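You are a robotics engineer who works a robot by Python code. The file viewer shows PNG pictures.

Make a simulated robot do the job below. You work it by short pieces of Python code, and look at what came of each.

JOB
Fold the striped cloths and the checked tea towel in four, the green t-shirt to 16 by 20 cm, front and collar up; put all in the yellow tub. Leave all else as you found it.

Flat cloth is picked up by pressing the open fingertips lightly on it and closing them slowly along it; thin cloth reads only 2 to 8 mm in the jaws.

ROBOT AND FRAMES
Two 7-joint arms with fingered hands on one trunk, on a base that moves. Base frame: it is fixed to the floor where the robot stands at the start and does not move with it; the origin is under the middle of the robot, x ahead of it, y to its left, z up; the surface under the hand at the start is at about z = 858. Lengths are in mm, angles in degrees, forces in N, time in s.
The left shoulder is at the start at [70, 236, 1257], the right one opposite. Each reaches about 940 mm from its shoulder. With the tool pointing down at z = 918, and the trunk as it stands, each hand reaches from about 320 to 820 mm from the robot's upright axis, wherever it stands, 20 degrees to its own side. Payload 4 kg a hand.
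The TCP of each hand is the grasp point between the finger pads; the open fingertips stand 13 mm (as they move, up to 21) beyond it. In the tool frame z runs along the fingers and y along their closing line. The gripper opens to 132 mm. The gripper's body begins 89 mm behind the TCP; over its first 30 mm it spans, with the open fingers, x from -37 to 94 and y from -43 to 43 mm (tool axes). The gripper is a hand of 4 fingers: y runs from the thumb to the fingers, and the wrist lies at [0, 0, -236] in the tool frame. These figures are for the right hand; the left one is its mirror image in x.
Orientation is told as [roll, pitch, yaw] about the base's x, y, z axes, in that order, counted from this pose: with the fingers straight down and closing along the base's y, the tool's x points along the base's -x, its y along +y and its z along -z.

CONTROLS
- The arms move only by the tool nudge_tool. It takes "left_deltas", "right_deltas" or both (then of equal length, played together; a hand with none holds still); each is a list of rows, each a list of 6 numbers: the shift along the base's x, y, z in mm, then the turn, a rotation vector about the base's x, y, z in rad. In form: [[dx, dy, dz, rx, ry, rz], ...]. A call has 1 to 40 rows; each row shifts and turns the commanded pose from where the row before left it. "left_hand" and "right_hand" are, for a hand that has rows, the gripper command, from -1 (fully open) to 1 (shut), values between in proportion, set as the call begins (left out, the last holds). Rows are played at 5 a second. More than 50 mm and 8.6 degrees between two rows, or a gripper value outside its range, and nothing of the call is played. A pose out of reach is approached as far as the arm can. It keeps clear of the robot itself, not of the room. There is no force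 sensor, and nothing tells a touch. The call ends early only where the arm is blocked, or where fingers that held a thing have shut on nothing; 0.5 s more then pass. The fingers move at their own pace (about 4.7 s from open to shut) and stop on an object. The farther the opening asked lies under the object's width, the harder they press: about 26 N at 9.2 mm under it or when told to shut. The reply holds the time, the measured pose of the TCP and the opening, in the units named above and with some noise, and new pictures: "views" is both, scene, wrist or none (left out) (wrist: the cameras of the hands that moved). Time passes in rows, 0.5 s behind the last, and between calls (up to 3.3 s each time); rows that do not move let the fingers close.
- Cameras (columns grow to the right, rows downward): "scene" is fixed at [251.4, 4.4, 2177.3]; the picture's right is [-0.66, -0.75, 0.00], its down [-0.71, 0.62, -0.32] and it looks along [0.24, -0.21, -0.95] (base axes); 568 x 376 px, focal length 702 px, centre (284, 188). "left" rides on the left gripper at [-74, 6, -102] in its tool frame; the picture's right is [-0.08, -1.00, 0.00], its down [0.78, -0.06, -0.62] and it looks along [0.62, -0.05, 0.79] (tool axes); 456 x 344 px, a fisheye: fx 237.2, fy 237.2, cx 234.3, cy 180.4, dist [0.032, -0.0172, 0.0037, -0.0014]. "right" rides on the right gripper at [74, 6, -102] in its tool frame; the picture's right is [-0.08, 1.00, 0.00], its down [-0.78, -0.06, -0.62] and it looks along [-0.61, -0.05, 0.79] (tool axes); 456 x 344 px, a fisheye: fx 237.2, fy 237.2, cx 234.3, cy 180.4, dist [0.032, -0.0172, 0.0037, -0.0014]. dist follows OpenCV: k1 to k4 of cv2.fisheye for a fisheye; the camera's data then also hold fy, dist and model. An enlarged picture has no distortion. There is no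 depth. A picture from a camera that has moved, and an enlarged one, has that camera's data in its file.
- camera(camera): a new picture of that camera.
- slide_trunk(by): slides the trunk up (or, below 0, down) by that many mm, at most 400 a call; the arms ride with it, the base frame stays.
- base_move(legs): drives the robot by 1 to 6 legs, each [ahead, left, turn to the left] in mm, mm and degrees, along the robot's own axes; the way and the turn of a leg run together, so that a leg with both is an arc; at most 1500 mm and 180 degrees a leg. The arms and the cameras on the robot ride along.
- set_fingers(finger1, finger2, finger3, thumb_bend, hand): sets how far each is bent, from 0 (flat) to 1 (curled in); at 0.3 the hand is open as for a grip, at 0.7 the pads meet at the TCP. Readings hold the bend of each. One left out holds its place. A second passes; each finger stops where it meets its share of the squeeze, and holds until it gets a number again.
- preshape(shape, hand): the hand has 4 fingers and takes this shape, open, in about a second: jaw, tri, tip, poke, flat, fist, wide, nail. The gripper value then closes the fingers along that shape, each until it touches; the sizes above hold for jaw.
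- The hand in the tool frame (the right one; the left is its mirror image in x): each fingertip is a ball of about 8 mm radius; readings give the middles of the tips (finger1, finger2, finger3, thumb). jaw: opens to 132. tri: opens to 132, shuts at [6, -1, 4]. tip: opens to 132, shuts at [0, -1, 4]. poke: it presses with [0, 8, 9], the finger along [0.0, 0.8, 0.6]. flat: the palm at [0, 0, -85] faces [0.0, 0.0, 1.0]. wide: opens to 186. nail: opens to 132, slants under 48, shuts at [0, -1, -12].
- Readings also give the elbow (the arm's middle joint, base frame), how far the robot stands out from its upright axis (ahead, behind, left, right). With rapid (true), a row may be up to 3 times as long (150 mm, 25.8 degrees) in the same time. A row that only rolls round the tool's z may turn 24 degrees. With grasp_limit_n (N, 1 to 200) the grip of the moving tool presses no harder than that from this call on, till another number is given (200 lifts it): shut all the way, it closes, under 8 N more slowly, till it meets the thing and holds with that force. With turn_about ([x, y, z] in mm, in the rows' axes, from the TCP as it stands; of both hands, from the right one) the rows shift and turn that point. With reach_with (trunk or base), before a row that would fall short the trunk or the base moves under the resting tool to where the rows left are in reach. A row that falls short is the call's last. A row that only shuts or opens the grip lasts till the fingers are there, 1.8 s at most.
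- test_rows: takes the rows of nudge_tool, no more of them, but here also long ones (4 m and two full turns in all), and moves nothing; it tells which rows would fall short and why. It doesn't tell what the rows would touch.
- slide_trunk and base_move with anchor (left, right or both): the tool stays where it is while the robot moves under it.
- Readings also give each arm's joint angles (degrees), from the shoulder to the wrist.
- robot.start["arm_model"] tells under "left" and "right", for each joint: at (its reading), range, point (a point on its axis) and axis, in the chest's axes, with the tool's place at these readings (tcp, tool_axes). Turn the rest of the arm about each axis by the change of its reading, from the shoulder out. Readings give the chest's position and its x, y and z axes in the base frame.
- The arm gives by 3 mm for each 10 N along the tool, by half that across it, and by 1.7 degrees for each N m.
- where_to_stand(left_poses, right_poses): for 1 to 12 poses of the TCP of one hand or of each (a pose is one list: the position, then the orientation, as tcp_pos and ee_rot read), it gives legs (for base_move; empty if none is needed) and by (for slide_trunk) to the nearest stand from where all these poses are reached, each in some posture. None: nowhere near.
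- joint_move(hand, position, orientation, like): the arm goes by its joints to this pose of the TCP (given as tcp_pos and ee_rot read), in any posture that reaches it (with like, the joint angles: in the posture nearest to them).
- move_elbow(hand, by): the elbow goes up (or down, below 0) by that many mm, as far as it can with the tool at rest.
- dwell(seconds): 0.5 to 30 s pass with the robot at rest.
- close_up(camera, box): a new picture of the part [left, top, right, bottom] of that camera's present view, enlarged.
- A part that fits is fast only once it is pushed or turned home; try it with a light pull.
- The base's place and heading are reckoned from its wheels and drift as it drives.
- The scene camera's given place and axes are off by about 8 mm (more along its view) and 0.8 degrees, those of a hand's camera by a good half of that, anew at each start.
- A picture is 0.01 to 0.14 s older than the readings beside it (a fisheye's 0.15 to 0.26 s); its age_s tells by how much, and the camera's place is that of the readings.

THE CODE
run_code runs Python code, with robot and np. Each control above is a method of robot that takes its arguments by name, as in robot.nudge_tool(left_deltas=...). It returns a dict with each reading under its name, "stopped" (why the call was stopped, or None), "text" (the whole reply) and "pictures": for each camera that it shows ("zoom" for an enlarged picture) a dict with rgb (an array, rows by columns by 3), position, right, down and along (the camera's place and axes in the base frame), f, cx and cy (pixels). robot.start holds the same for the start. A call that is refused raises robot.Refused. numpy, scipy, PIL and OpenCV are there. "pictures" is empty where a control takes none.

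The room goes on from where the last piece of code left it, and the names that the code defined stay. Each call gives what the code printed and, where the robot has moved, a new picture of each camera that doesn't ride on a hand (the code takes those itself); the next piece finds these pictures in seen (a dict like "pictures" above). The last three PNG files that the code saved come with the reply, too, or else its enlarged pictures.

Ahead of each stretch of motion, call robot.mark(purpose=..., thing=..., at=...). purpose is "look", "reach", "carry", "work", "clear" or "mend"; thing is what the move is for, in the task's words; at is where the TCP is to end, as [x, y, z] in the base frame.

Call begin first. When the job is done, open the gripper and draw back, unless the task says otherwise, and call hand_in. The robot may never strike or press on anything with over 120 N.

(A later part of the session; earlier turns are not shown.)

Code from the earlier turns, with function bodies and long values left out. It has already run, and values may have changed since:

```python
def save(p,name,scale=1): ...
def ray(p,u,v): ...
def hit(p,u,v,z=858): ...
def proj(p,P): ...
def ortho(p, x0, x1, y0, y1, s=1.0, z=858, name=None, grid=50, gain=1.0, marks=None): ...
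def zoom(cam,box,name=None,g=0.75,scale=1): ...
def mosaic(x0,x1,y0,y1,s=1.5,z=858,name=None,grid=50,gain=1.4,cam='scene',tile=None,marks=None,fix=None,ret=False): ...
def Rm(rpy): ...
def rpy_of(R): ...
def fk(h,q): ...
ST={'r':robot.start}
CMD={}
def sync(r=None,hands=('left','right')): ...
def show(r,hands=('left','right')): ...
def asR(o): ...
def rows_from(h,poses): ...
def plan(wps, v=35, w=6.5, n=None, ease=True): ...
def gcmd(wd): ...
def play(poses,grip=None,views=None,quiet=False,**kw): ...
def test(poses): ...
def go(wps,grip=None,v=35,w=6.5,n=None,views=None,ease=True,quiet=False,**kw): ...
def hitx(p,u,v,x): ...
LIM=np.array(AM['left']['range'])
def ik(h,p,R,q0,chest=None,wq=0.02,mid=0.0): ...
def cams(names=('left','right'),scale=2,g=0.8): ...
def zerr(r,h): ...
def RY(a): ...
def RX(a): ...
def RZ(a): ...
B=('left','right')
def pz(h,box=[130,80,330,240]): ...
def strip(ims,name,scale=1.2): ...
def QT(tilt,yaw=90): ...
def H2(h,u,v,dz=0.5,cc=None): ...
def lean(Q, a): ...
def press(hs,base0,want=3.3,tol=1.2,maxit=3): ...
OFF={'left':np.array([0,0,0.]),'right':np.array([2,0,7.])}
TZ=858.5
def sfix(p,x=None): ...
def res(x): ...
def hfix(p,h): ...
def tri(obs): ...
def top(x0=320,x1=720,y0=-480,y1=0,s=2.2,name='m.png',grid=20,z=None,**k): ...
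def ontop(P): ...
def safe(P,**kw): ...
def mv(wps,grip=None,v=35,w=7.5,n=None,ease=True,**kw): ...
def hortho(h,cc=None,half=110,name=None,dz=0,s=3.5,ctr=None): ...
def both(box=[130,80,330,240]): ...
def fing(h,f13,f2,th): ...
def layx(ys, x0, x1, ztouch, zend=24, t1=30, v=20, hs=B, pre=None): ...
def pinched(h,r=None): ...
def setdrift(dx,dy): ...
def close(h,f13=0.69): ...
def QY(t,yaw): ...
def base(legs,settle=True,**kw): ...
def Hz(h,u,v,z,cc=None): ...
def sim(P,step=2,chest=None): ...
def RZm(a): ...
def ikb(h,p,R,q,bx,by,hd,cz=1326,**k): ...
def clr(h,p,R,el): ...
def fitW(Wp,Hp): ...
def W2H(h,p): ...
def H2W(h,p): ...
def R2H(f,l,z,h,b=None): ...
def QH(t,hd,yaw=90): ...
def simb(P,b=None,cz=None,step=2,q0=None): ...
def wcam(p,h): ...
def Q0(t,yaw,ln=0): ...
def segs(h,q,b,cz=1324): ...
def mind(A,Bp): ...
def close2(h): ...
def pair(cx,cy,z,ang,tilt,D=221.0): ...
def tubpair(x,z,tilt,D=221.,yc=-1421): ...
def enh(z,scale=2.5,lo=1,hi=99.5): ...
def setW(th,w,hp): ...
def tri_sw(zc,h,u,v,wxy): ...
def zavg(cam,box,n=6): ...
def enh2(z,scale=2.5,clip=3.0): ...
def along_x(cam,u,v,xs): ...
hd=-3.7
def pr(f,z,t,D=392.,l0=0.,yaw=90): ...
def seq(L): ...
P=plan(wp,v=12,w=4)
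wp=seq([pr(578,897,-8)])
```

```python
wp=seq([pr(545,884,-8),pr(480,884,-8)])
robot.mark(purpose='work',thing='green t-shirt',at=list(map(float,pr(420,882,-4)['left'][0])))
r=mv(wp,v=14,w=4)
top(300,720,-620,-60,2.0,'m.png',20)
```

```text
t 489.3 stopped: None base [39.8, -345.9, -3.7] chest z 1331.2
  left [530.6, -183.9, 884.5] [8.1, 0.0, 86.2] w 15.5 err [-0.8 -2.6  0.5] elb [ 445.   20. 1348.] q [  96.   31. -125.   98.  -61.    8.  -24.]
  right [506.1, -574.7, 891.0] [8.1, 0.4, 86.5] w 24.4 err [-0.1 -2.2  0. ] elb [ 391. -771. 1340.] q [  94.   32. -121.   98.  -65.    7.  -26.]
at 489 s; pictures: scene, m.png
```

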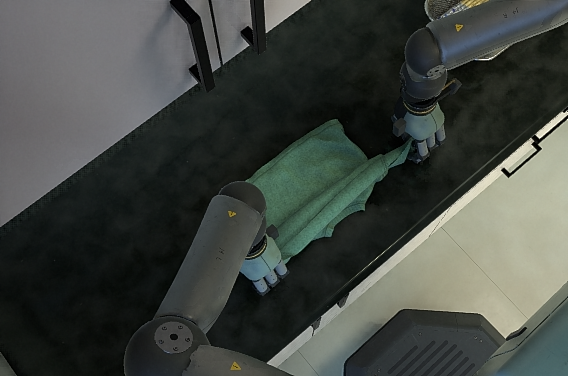

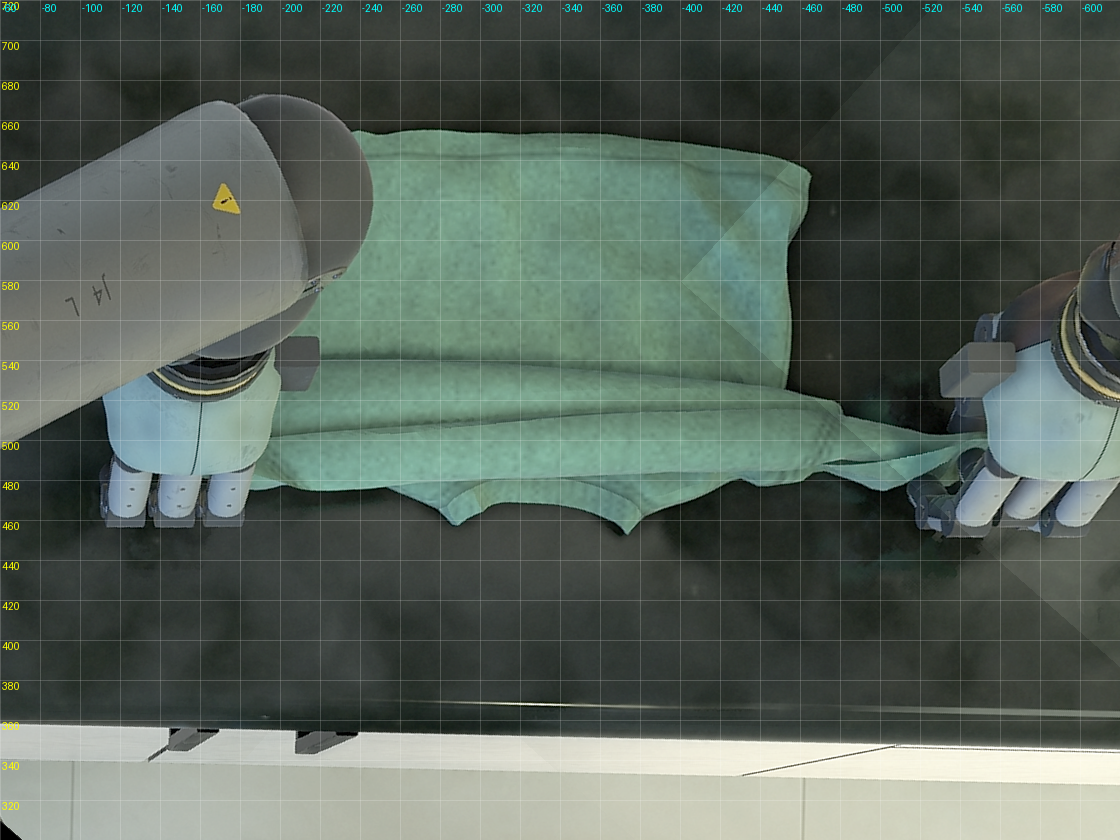

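```python
print([ (k,ST['r'][k]) for k in ST['r'] if 'stand' in k or 'out' in k])
print(LIM.tolist(), robot.start['chest position'])
def evalcfg(poses,bx,by,psi,cz,q0):
    # poses in world; returns worst ik error, least arm-arm distance, max elbow y, joint margins
    q={h:np.array(q0[h],float) for h in B}; we=0; md=1e9; ey=-1e9; mg=1e9; ex=0
    for ps in poses:
        S={}
        for h in B:
            q[h],e,el=ikb(h,ps[h][0],ps[h][1],q[h],bx,by,psi,cz,mid=0.3); we=max(we,e); S[h]=segs(h,q[h],(bx,by,psi),cz)
            mg=min(mg,np.min(np.minimum(q[h]-LIM[:,0],LIM[:,1]-q[h])))
            if h=='left': ey=max(ey,el[1])
        md=min(md,mind(S['left'],S['right']))
    return round(we,1),md,int(ey),int(mg)
q0={h:ST['r'][h+'_joint angles'] for h in B}
yc=-333
def side(sg,far):
    near='right' if far=='left' else 'left'; out=[]
    for ln,lf,z in [(190,122,873),(80,80,960),(-30,38,885)]:
        out.append({far:(np.array([765,yc+sg*lf,min(z,920)]),QT(0,90)),near:(np.array([510,yc+sg*ln,z]),QT(0,90))})
    return out
for far in B:
  for sg in (1,-1):
    print('far',far,'side',sg)
    for psi in ((0,-15,-30) if far=='left' else (0,15,30)):
        print(' psi',psi,[(dy,evalcfg(side(sg,far),25,yc+dy,psi,1326,q0)) for dy in (-200,-100,0,100,200)])
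```

```text
[("left joints allow a turn about the tool's z of", [150.0, -200.0]), ("right joints allow a turn about the tool's z of", [200.0, -150.0]), ('stands out', [570.0, 290.0, 480.0, 480.0])]
[[-66.0, 170.0], [-23.0, 147.0], [-147.0, 147.0], [2.0, 144.0], [-84.0, 84.0], [-115.0, 115.0], [-172.0, 172.0]] [3.8, -2.2, 1256.2]
far left side 1
 psi 0 [(-200, (np.float64(136.8), 46, -266, 0)), (-100, (np.float64(70.3), 5, -214, 0)), (0, (np.float64(39.4), 36, -162, 0)), (100, (np.float64(64.6), 33, -106, 0)), (200, (np.float64(102.8), 37, -45, 0))]
 psi -15 [(-200, (np.float64(199.2), 206, -227, 0)), (-100, (np.float64(134.9), 146, -169, 0)), (0, (np.float64(71.3), 88, -133, 0)), (100, (np.float64(18.2), 63, -123, 0)), (200, (np.float64(51.3), 53, -75, 0))]
 psi -30 [(-200, (np.float64(240.4), 224, -192, 0)), (-100, (np.float64(179.8), 227, -130, 0)), (0, (np.float64(133.0), 217, -88, 0)), (100, (np.float64(75.2), 167, -64, 0)), (200, (np.float64(21.5), 128, -61, 0))]
far left side -1
 psi 0 [(-200, (np.float64(34.0), 27, -343, 0)), (-100, (np.float64(55.6), 32, -289, 0)), (0, (np.float64(87.2), 32, -230, 0)), (100, (np.float64(135.9), 69, -146, 0)), (200, (np.float64(190.9), 117, -50, 0))]
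 psi -15 [(-200, (np.float64(96.3), 117, -302, 0)), (-100, (np.float64(34.0), 82, -281, 0)), (0, (np.float64(39.0), 49, -260, 0)), (100, (np.float64(77.2), 58, -197, 0)), (200, (np.float64(122.8), 78, -128, 0))]
 psi -30 [(-200, (np.float64(157.6), 243, -258, 0)), (-100, (np.float64(98.3), 195, -228, 0)), (0, (np.float64(41.8), 146, -222, 0)), (100, (np.float64(30.3), 78, -230, 0)), (200, (np.float64(74.6), 82, -171, 0))]
far right side 1
 psi 0 [(-200, (np.float64(188.8), 117, -22, 0)), (-100, (np.float64(133.9), 68, 33, 0)), (0, (np.float64(85.7), 34, 68, 0)), (100, (np.float64(54.6), 32, 88, 0)), (200, (np.float64(33.4), 27, 99, 0))]
 psi 15 [(-200, (np.float64(121.6), 77, -54, 0)), (-100, (np.float64(76.3), 58, 4, 0)), (0, (np.float64(38.5), 50, 44, 0)), (100, (np.float64(36.5), 82, 67, 0)), (200, (np.float64(98.9), 119, 76, 0))]
 psi 30 [(-200, (np.float64(74.2), 82, -109, 0)), (-100, (np.float64(30.2), 74, -45, 0)), (0, (np.float64(44.4), 146, 0, 0)), (100, (np.float64(100.9), 199, 23, 0)), (200, (np.float64(160.0), 246, 115, 0))]
far right side -1
 psi 0 [(-200, (np.float64(101.0), 38, -99, 0)), (-100, (np.float64(63.4), 33, -75, 0)), (0, (np.float64(38.7), 37, -41, 0)), (100, (np.float64(72.7), 4, -39, 0)), (200, (np.float64(139.3), 48, -51, 0))]
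 psi 15 [(-200, (np.float64(50.6), 53, -128, 0)), (-100, (np.float64(17.8), 64, -78, 0)), (0, (np.float64(73.9), 89, -66, 0)), (100, (np.float64(137.4), 146, -66, 0)), (200, (np.float64(201.6), 206, 32, 0))]
 psi 30 [(-200, (np.float64(24.1), 125, -155, 0)), (-100, (np.float64(77.7), 170, -124, 0)), (0, (np.float64(135.5), 221, -84, 0)), (100, (np.float64(182.2), 226, -77, 0)), (200, (np.float64(243.0), 224, 9, 0))]
at 489 s; pictures: none, as the robot has not moved
```

```python
wp=seq([pr(505,888,-4),pr(525,879,0)])
robot.mark(purpose='work',thing='green t-shirt',at=list(map(float,wp['left'][-1][0])))
r=mv(wp,v=12,w=4)
robot.mark(purpose='clear',thing='green t-shirt',at=list(map(float,pr(525,940,0,430)['left'][0])))
r=go({h:[(CMD[h][0],None)] for h in B},grip={'left':46,'right':46},n=1)
r=mv(seq([pr(525,893,0,410),pr(525,945,0,425)]),v=14)
c=cams()
top(340,760,-620,-60,2.0,'m.png',20)
```

```text
t 491.1 stopped: None base [39.8, -345.9, -3.7] chest z 1330.6
  left [576.6, -186.1, 879.6] [0.2, 0.0, 86.2] w 15.8 err [ 0.2 -1.9  0.6] elb [ 446.   19. 1345.] q [  96.   31. -125.   96.  -58.    2.  -26.]
  right [551.2, -577.2, 886.0] [0.2, 0.0, 86.4] w 24.4 err [ 0.1 -1.8  0. ] elb [ 392. -769. 1340.] q [  95.   32. -122.   96.  -61.    1.  -27.]
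t 492.4 stopped: None base [39.8, -345.9, -3.7] chest z 1330.6
  left [576.1, -186.4, 879.8] [0.2, 0.0, 86.2] w 44.7 err [-0.3 -2.2  0.8] elb [ 446.   19. 1345.] q [  96.   31. -125.   96.  -58.    2.  -26.]
  right [551.1, -577.4, 886.1] [0.2, 0.0, 86.4] w 45.6 err [ 0.  -2.   0.1] elb [ 392. -769. 1340.] q [  95.   32. -122.   96.  -61.    1.  -27.]
t 494.3 stopped: None base [39.8, -345.9, -3.7] chest z 1329.2
  left [577.3, -169.9, 946.1] [0.2, 0.0, 86.2] w 44.9 err [-0.1 -2.2  1.1] elb [ 430.   41. 1388.] q [ 104.   35. -124.  102.  -62.    7.  -26.]
  right [550.1, -594.4, 951.8] [0.1, 0.0, 86.4] w 45.8 err [ 0.1 -2.6 -0.2] elb [ 374. -789. 1380.] q [ 103.   36. -120.  102.  -66.    6.  -26.]
at 494 s; pictures: scene, c.png, m.png
```

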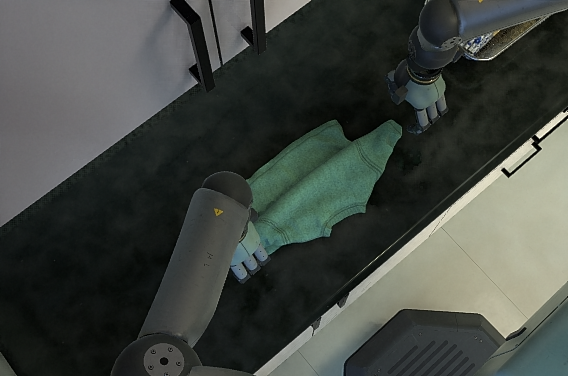

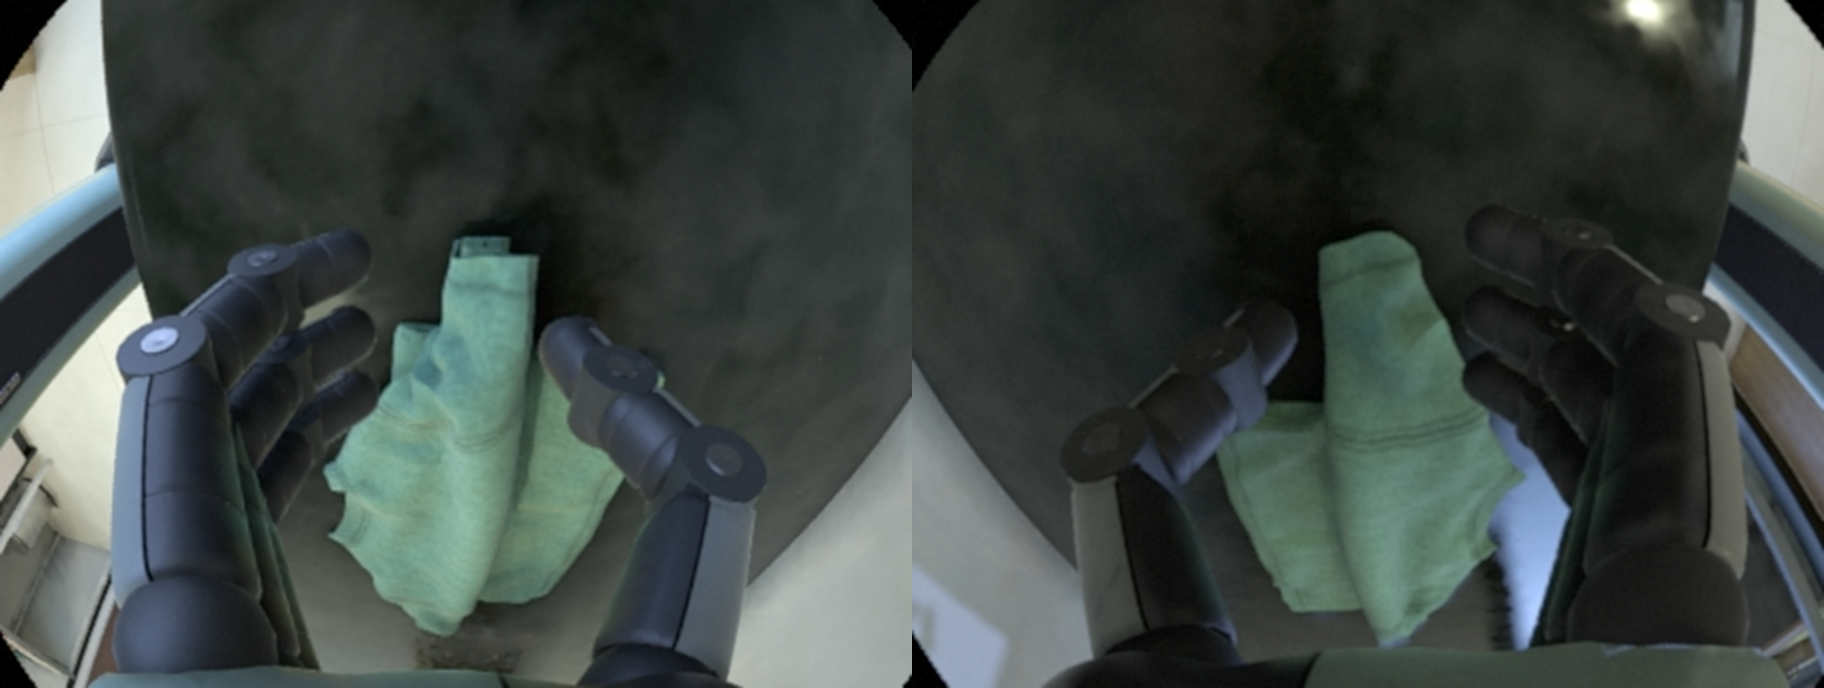

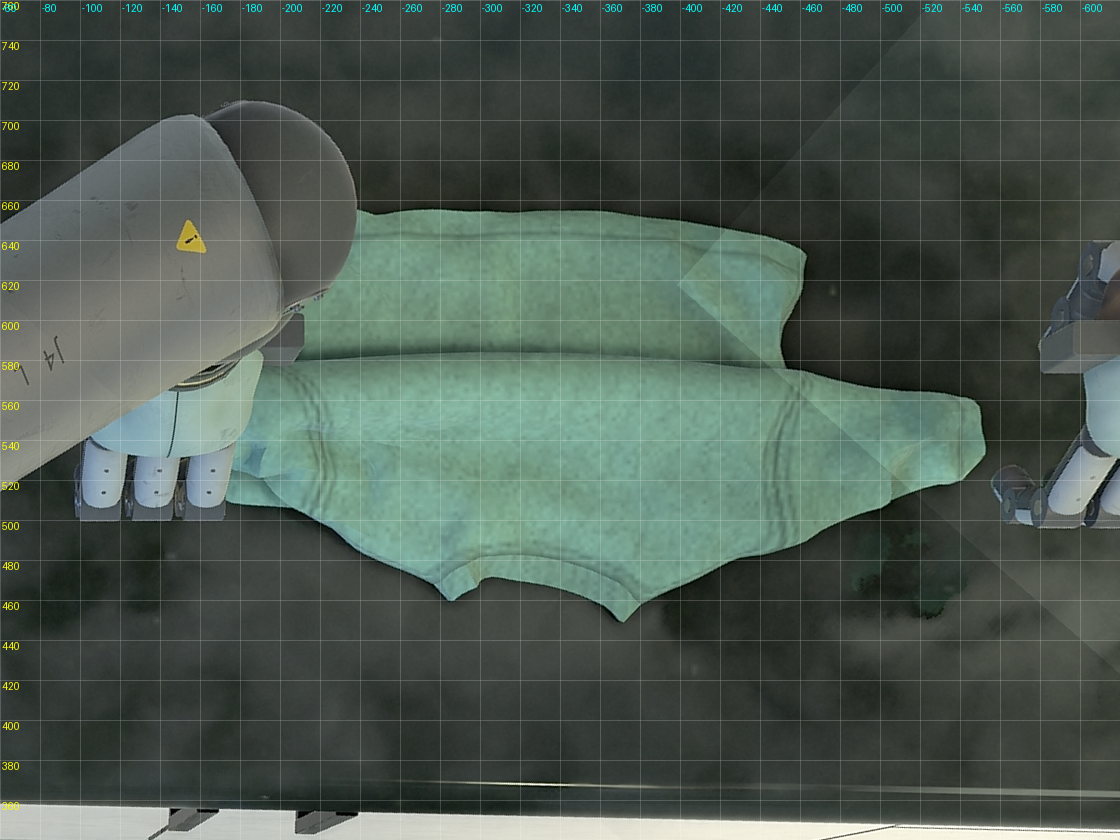

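```python
def tipP(h,x,y,z,t=14,yaw=90):   # TCP so that the fingertips stand over world x,y
    return (W2H(h,[x+13.3,y,z]),QH(t,hd,yaw))
wp={'left':[tipP('left',600,-230,960,8),tipP('left',640,-322,915,12)],'right':[tipP('right',500,-440,955,10),tipP('right',486,-330,915,16)]}
P=plan(wp,v=25)
q={h:np.array(ST['r'][h+'_joint angles'],float) for h in B}; b=ST['r']['robot x, y, heading']
def chk(P,q=None,b=None,step=2,cz=None):
    b=b or ST['r']['robot x, y, heading']; cz=cz or ST['r']['chest position'][2]
    q=q or {h:np.array(ST['r'][h+'_joint angles'],float) for h in B}; q=dict(q); N=len(list(P.values())[0]); out=[]
    for i in range(N):
        S={};E={}
        for h in B:
            if h in P: q[h],E[h],el=ikb(h,P[h][i][0],P[h][i][1],q[h],b[0],b[1],b[2],cz)
            S[h]=segs(h,q[h],b,cz)
        if i%step==step-1 or i==N-1: out.append((mind(S['left'],S['right']),round(float(max(E.values())),1)))
    print(out); return q
q=chk(P)
L=[(tipP('left',640,-322,875,12),tipP('right',486,-330,875,16)),(tipP('left',710,-326,875,14),tipP('right',455,-330,875,15)),(tipP('left',782,-330,875,16),tipP('right',424,-330,875,14))]
q=chk({'left':[l[0] for l in L],'right':[l[1] for l in L]},q,step=1); print({h:np.round(q[h]) for h in q})
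```

```text
[(372, 0.0), (302, 0.0), (236, 0.0), (179, 0.0), (143, 0.0), (123, 0.0)]
[(120, 0.0), (126, 0.0), (103, 29.4)]
{'left': array([  79.,  -18., -147.,   15.,  -42.,   31.,  -28.]), 'right': array([  90.,    5., -118.,  109.,  -66.,  -22.,   13.])}
at 494 s; pictures: none, as the robot has not moved
```

```python
def tipW(x,y,z,t,hg):
    return (np.array([x+13.3*np.cos(np.radians(hg)),y+13.3*np.sin(np.radians(hg)),z]),QH(t,hg,90))
q0={h:ST['r'][h+'_joint angles'] for h in B}
for bx in (13,35,55):
  for hl,hr in ((0,0),(-45,0),(-60,20),(-75,25)):
    ps=[{'left':tipW(xl,-322,875,15,hl),'right':tipW(xr,-332,875,15,hr)} for xl,xr in ((632,486),(700,455),(772,424))]
    print(bx,hl,hr,[evalcfg([p],bx,-332,0,1329,q0)[:2] for p in ps])
p=sfix(robot.camera(camera='scene')['pictures']['scene'])
for zb in (150,250,350): print(zb,[np.round(hit(p,u,v,zb)[:2]).tolist() for u,v in ((345,366),(401,310),(478,316),(504,340))])
print([np.round(hit(p,u,v,150)[:2]).tolist() for u,v in ((352,298),(420,240))])
```

```text
13 0 0 [(np.float64(0.0), 111), (np.float64(0.0), 140), (np.float64(24.7), 113)]
13 -45 0 [(np.float64(0.0), 136), (np.float64(0.0), 168), (np.float64(20.4), 133)]
13 -60 20 [(np.float64(0.0), 139), (np.float64(0.0), 187), (np.float64(25.0), 159)]
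13 -75 25 [(np.float64(0.0), 137), (np.float64(0.0), 191), (np.float64(32.1), 169)]
35 0 0 [(np.float64(0.0), 116), (np.float64(0.0), 159), (np.float64(9.7), 116)]
35 -45 0 [(np.float64(0.0), 140), (np.float64(0.0), 184), (np.float64(4.8), 137)]
35 -60 20 [(np.float64(0.0), 139), (np.float64(0.0), 201), (np.float64(9.3), 161)]
35 -75 25 [(np.float64(0.0), 137), (np.float64(0.0), 206), (np.float64(16.4), 171)]
55 0 0 [(np.float64(0.0), 119), (np.float64(0.0), 172), (np.float64(0.1), 152)]
55 -45 0 [(np.float64(0.0), 140), (np.float64(0.0), 195), (np.float64(0.0), 188)]
55 -60 20 [(np.float64(0.0), 139), (np.float64(0.0), 211), (np.float64(0.1), 196)]
55 -75 25 [(np.float64(0.0), 137), (np.float64(0.0), 217), (np.float64(2.4), 174)]
150 [[266.0, -224.0], [274.0, -452.0], [117.0, -606.0], [21.0, -612.0]]
250 [[265.0, -212.0], [273.0, -429.0], [123.0, -575.0], [32.0, -581.0]]
350 [[264.0, -201.0], [272.0, -406.0], [130.0, -545.0], [44.0, -551.0]]
[[393.0, -369.0], [386.0, -639.0]]
at 494 s; pictures: none, as the robot has not moved
```

```python
def tipH(h,x,y,z,t,hg):
    p,Q=tipW(x,y,z,t,hg); return (W2H(h,p),RZm(hd)@Q)
robot.mark(purpose='reach',thing='green t-shirt',at=list(map(float,tipH('left',636,-322,905,15,-50)[0])))
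r=base([[48,0,0]])
wp={'left':[tipH('left',610,-220,950,8,-25),tipH('left',638,-322,908,15,-50)],'right':[tipH('right',520,-460,950,9,8),tipH('right',484,-332,908,17,15)]}
P=plan(wp,v=25); chk(P); test(P)
```

```text
t 495.8 stopped: None base [88.2, -351.9, -3.7] chest z 1329.2
  left [625.6, -173.4, 944.8] [0.3, 0.0, 86.1] w 44.9 err [0. 0. 0.] elb [ 477.   38. 1387.] q [ 104.   35. -124.  102.  -62.    7.  -25.]
  right [598.3, -596.9, 951.0] [0.3, 0.0, 86.3] w 45.8 err [0. 0. 0.] elb [ 421. -792. 1380.] q [ 103.   36. -120.  102.  -66.    6.  -26.]
[(371, 0.0), (293, 0.0), (224, 0.0), (171, 0.0), (145, 0.0), (145, 0.0)]
every row is in reach
at 496 s; pictures: scene
```

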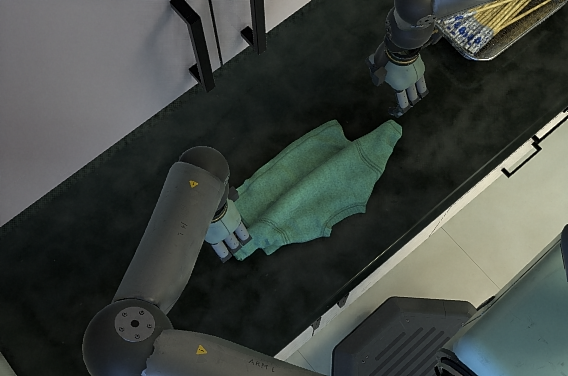

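```python
r=safe(P,grip={'left':16,'right':16})
c=cams()
def tipxy(h,r=None):
    r=r or ST['r']; R=Rm(r[h+'_ee_rot']); return np.round(np.array(r[h+'_tcp_pos'])+np.array(r[h+'_fingertips'])@R.T,1)
def hort(h,half=100,s=4,dz=0,name=None,extra=[]):
    p=CMD[h][0]
    return ortho(c[h],round(p[0]-half),round(p[0]+half),round(p[1]-half),round(p[1]+half),s,z=TZ+OFF[h][2]+dz,name=name or ('o_'+h+'.png'),grid=20,gain=1.3,marks=list(tipxy(h))+extra)
for h in B: hort(h,dz=2); print(h,tipxy(h).tolist())
BL={h:zerr(ST['r'],h) for h in B}
```

```text
t 499.4 stopped: None base [87.9, -351.9, -3.7] chest z 1329.9
  left [670.9, -383.0, 908.8] [-15.2, 0.2, 36.5] w 16.2 err [-0.8 -0.4  0.8] elb [ 518.  -94. 1358.] q [  98.   12. -124.   88.  -44.    2.  -63.]
  right [523.7, -371.2, 916.2] [-17.2, 0.0, 101.1] w 15.8 err [-0.8 -1.6  1.2] elb [ 487. -636. 1343.] q [  94.    8. -116.  115.  -65.  -24.   -1.]
left [[681.6, -358.1, 900.1], [662.6, -373.0, 899.9], [643.5, -385.3, 899.6], [681.4, -397.1, 910.5]]
right [[514.5, -395.9, 906.7], [510.9, -374.3, 906.0], [504.9, -351.3, 906.9], [541.1, -367.4, 918.7]]
at 499 s; pictures: scene, c.png, o_left.png, o_right.png
```

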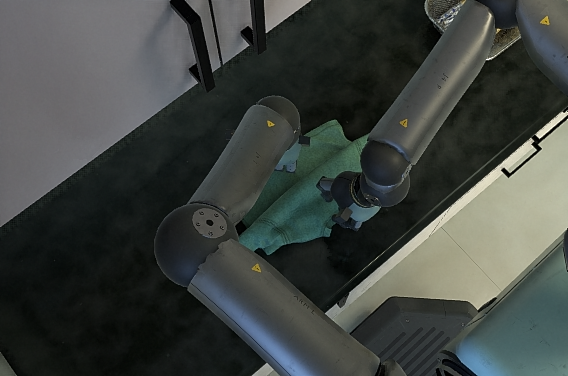

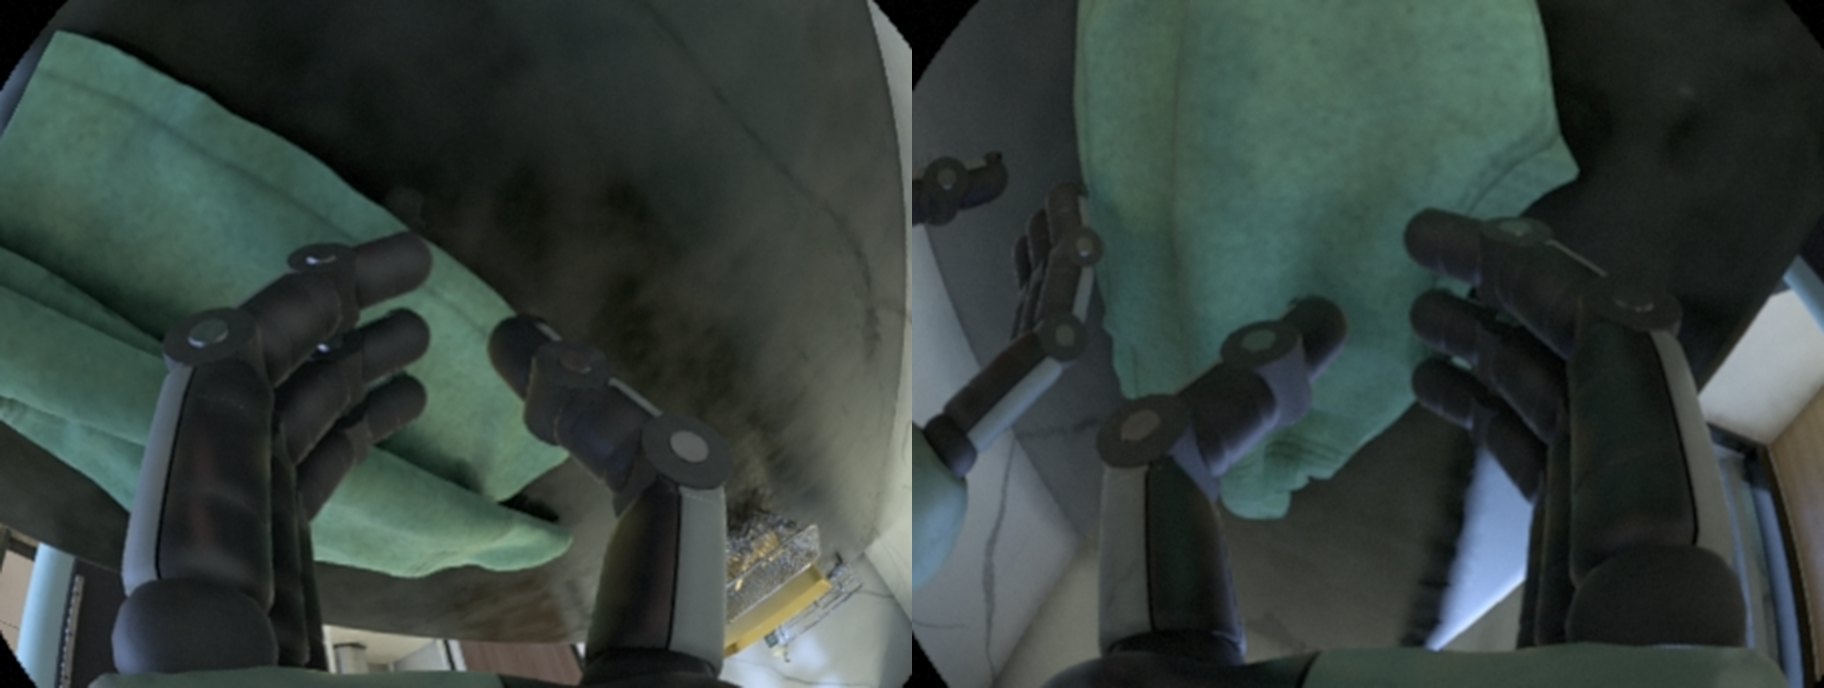

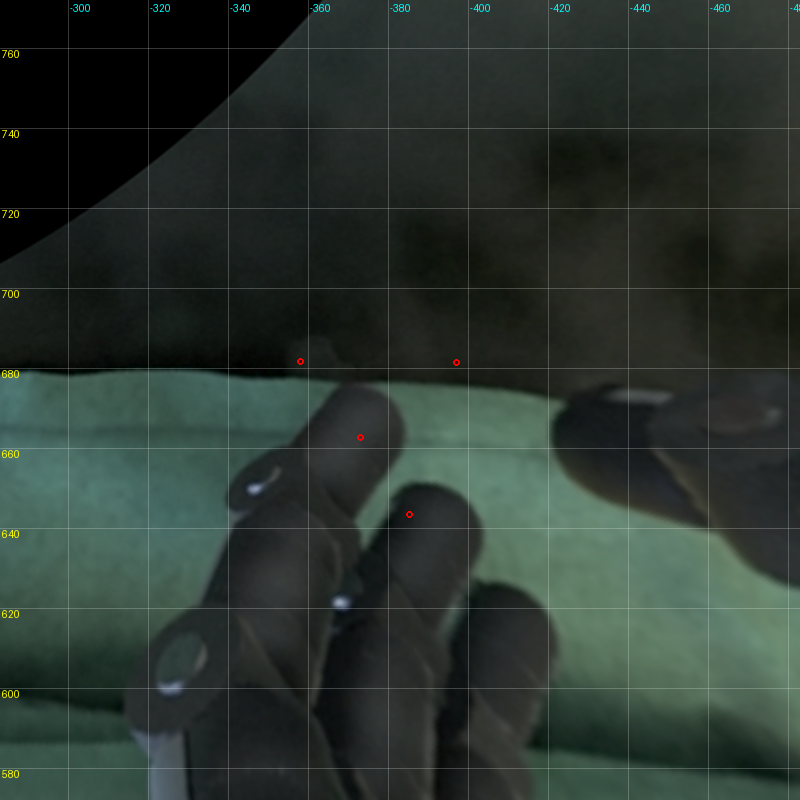

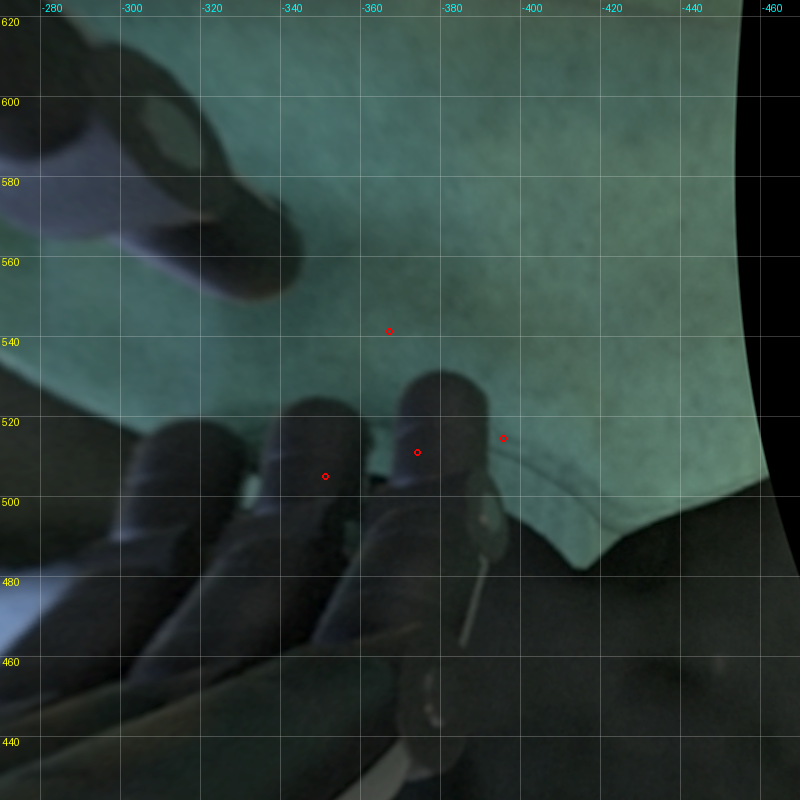

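```python
ux=RZm(hd)@np.array([1.,0,0]); uy=RZm(hd)@np.array([0,1.,0])
pl=CMD['left'][0]-9*ux; pl[2]=875; pr_=CMD['right'][0]+7*ux; pr_[2]=881
robot.mark(purpose='work',thing='green t-shirt',at=list(map(float,pl+135*ux)))
r=mv({'left':[(pl+[0,0,14],None),(pl,None)],'right':[(pr_+[0,0,14],None),(pr_,None)]},v=10)
press(B,BL,want=2.3,tol=1.0)
print({h:zerr(ST['r'],h)-BL[h] for h in B})
P=plan({'left':[(CMD['left'][0]+128*ux,None)],'right':[(CMD['right'][0]-58*ux,None)]},v=13); chk(P)
r=safe(P)
c=cams()
top(340,860,-620,-60,2.0,'m.png',20)
```

```text
t 501.2 stopped: None base [87.9, -351.9, -3.7] chest z 1329.7
  left [662.0, -383.0, 876.8] [-15.2, 0.2, 36.5] w 16.4 err [-0.7 -0.9  1.8] elb [ 520.  -98. 1337.] q [  94.   12. -125.   86.  -42.   -1.  -64.]
  right [530.4, -371.4, 882.4] [-17.1, 0.0, 101.2] w 15.8 err [-1.1 -1.3  1.4] elb [ 487. -632. 1323.] q [  91.    8. -120.  110.  -60.  -26.   -5.]
t 501.9 stopped: None base [87.9, -351.9, -3.7] chest z 1328.2
  left [661.5, -382.9, 876.1] [-15.2, 0.2, 36.5] w 17.4 err [-1.2 -0.8  2.4] elb [ 519.  -95. 1331.] q [  93.   12. -124.   86.  -43.   -1.  -65.]
  right [530.3, -371.3, 880.9] [-17.2, 0.1, 101.1] w 16.0 err [-1.2 -1.2  2. ] elb [ 487. -631. 1321.] q [  91.    8. -120.  110.  -60.  -26.   -5.]
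t 502.5 stopped: None base [87.9, -351.9, -3.7] chest z 1328.3
  left [661.6, -383.1, 876.5] [-15.2, 0.2, 36.5] w 17.0 err [-1.1 -1.   2.8] elb [ 519.  -95. 1331.] q [  93.   12. -124.   86.  -43.   -1.  -65.]
  right [530.5, -371.3, 880.9] [-17.1, 0.2, 101.1] w 16.0 err [-1.  -1.2  3.5] elb [ 487. -631. 1321.] q [  91.    8. -120.  110.  -61.  -26.   -5.]
{'left': np.float64(2.0), 'right': np.float64(2.2999999999999545)}
[(151, 0.0), (186, 0.0), (210, 0.0), (221, 0.0), (224, 0.0), (219, 0.0)]
t 505.4 stopped: None base [87.9, -351.9, -3.7] chest z 1328.2
  left [790.0, -391.0, 876.0] [-15.1, 0.3, 36.6] w 16.2 err [-0.4 -0.7  2.3] elb [ 514. -178. 1295.] q [  88.   -2. -128.   46.  -43.   22.  -78.]
  right [473.8, -367.1, 881.0] [-17.4, 0.4, 101.2] w 16.6 err [ 0.2 -0.8  3.6] elb [ 489. -611. 1312.] q [  90.    4. -119.  118.  -66.  -31.    7.]
at 506 s; pictures: scene, c.png, m.png
```

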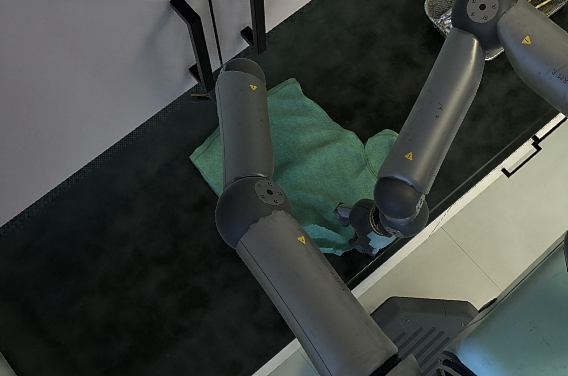

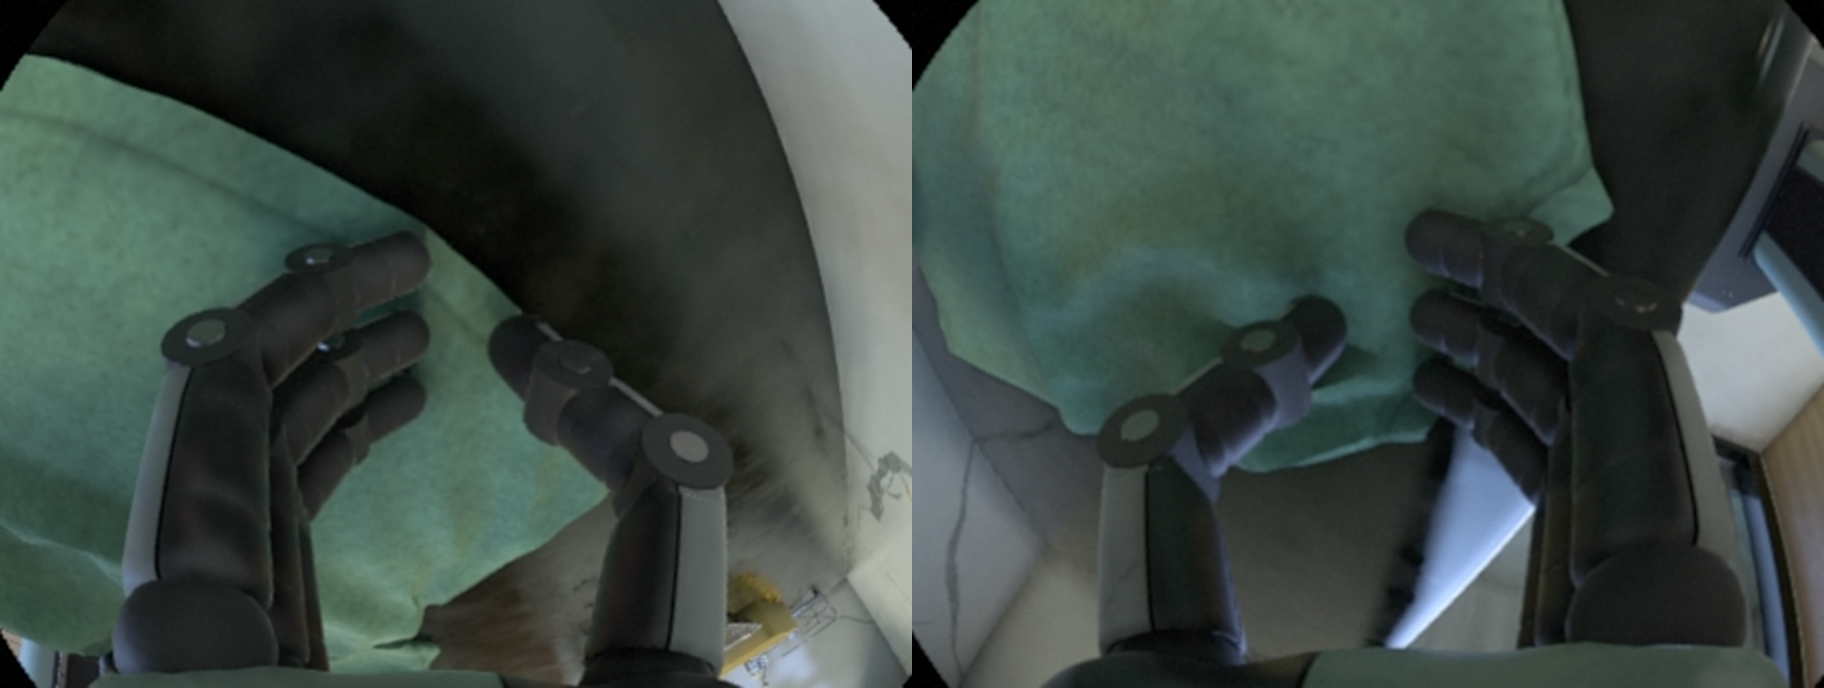

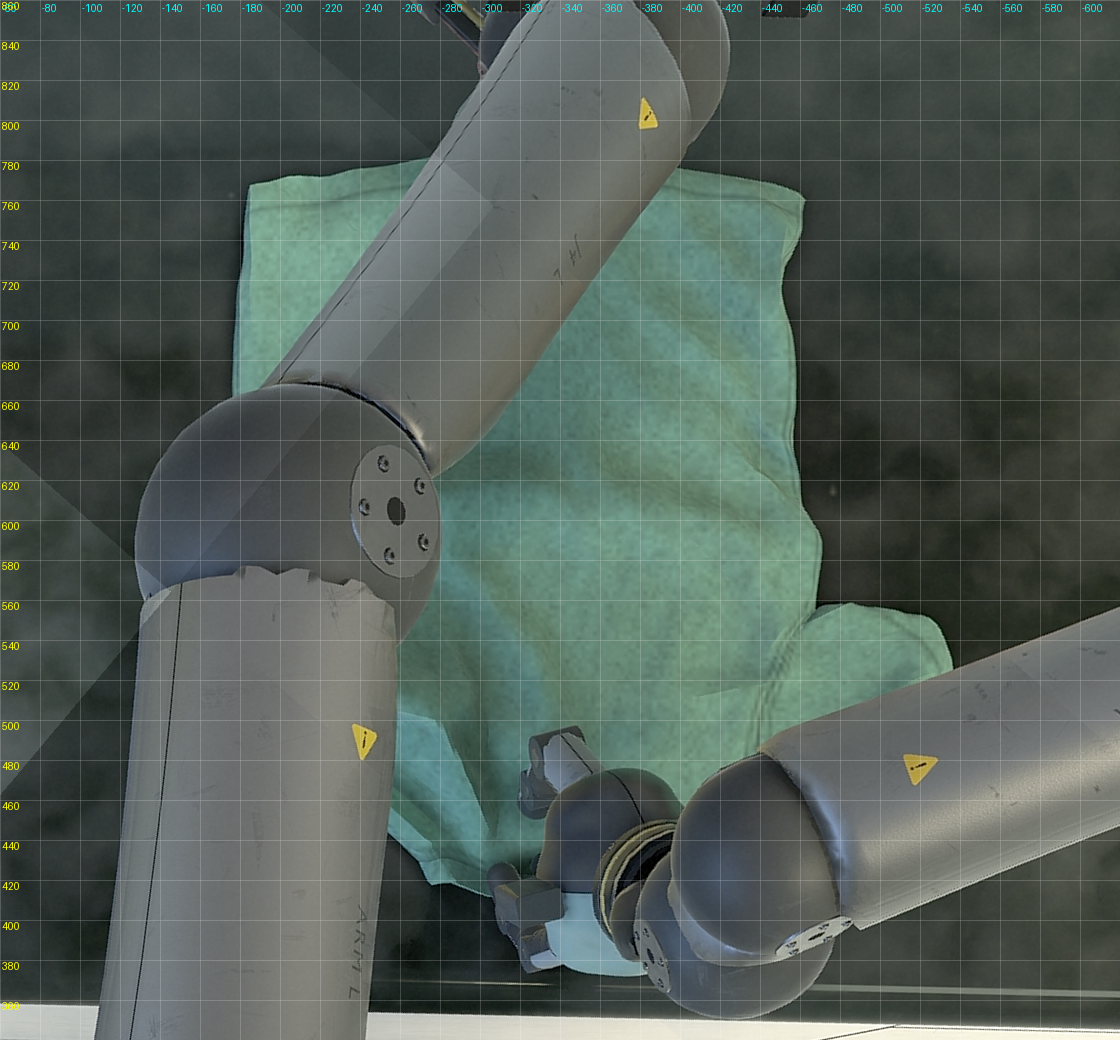

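```python
robot.mark(purpose='work',thing='green t-shirt',at=list(map(float,CMD['left'][0]+12*ux)))
r=mv({'left':[(CMD['left'][0]+12*ux,None)],'right':[(CMD['right'][0]-5*ux,None)]},n=2)
wp={'left':[(CMD['left'][0]+[0,0,28],None),(W2H('left',[690,-210,955]),QH(10,hd-25)),(W2H('left',[530,-105,950]),QH(0,hd))],
    'right':[(CMD['right'][0]+[0,0,28],None),(W2H('right',[470,-440,955]),QH(9,hd+8)),(W2H('right',[510,-545,950]),QH(0,hd))]}
P=plan(wp,v=28); chk(P)
robot.mark(purpose='reach',thing='green t-shirt',at=list(map(float,wp['left'][-1][0])))
r=safe(P,grip={'left':50,'right':50})
c=cams()
top(340,860,-620,-60,2.0,'m.png',20)
```

```text
t 506.5 stopped: None base [87.9, -351.9, -3.7] chest z 1328.2
  left [801.7, -392.4, 875.7] [-15.0, 0.3, 36.5] w 17.2 err [-0.7 -1.3  2. ] elb [ 510. -194. 1286.] q [  86.   -4. -130.   39.  -42.   26.  -80.]
  right [469.5, -366.9, 880.9] [-17.4, 0.3, 101.2] w 16.6 err [ 0.9 -0.9  3.5] elb [ 489. -609. 1311.] q [  90.    4. -119.  119.  -67.  -31.    8.]
[(218, 0.0), (251, 0.0), (295, 0.0), (317, 0.0), (341, 0.0), (374, 0.0), (413, 0.0), (440, 0.0)]
t 510.7 stopped: None base [87.9, -351.9, -3.7] chest z 1328.0
  left [568.9, -149.5, 950.3] [-0.1, 0.0, 86.1] w 49.8 err [-0.7 -0.9  0.3] elb [ 448.   89. 1363.] q [ 100.   45. -116.  114.  -70.   -1.  -24.]
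  right [523.0, -586.8, 958.1] [0.0, 0.0, 86.6] w 49.4 err [-1.  -0.3  1.1] elb [ 399. -821. 1376.] q [ 103.   42. -118.  118.  -69.   -0.  -17.]
at 511 s; pictures: scene, c.png, m.png
```

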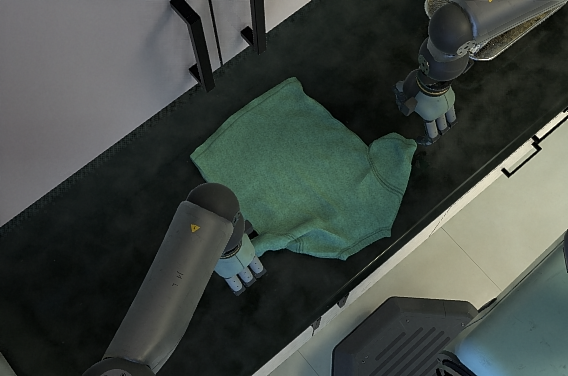

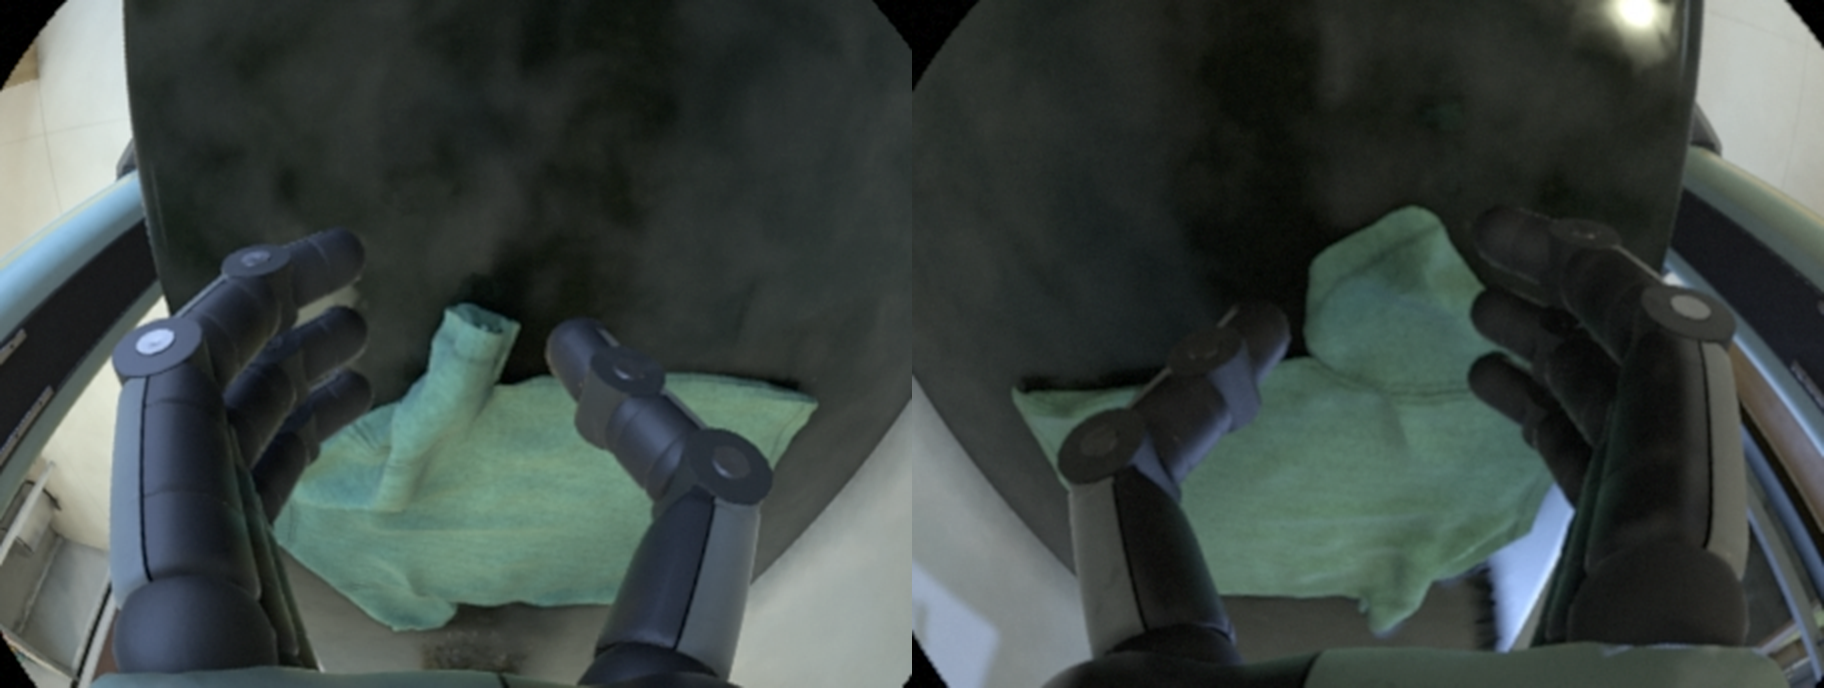

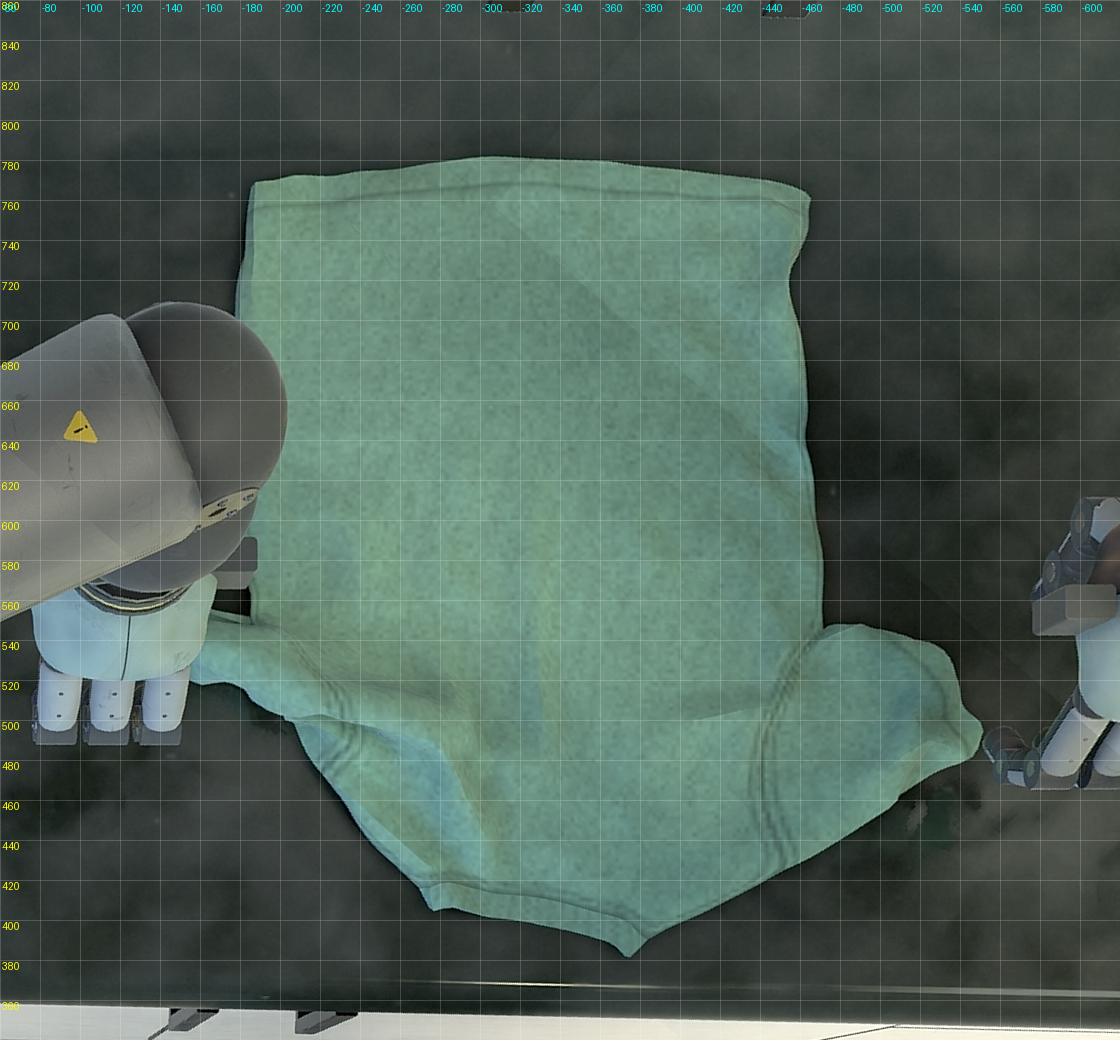

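```python
wp={'left':[tipH('left',490,-175,935,8,-25),tipH('left',461,-241,905,15,-48)],
    'right':[(W2H('right',[506,-532,930]),lean(QH(0,hd),1)),(W2H('right',[503,-520,905]),lean(QH(0,hd),1.5))]}
P=plan(wp,v=22); chk(P)
robot.mark(purpose='reach',thing='green t-shirt',at=list(map(float,wp['left'][-1][0])))
r=safe(P,grip={'left':16,'right':36})
c=cams()
for h in B: hort(h,dz=3); print(h,tipxy(h).tolist())
BL={h:zerr(ST['r'],h) for h in B}
```

```text
[(415, 0.0), (374, 0.0), (334, 0.0), (295, 0.0), (271, 0.0)]
t 513.1 stopped: None base [87.9, -351.9, -3.7] chest z 1328.4
  left [499.7, -291.0, 905.3] [-15.1, 0.1, 38.6] w 15.8 err [-0.8 -0.6  0.3] elb [ 485.   32. 1322.] q [  92.   34. -118.  126.  -55.  -24.  -53.]
  right [516.8, -561.1, 913.1] [1.6, 0.2, 86.6] w 37.2 err [-1.8 -0.   1.1] elb [ 423. -794. 1352.] q [  98.   37. -120.  114.  -65.   -3.  -15.]
left [[510.1, -265.6, 896.2], [490.8, -279.9, 896.8], [472.8, -294.3, 895.9], [509.5, -304.3, 906.7]]
right [[489.4, -582.5, 909.1], [490.5, -559.9, 909.3], [491.3, -536.3, 908.5], [544.1, -562.6, 909.1]]
at 513 s; pictures: scene, c.png, o_left.png, o_right.png
```

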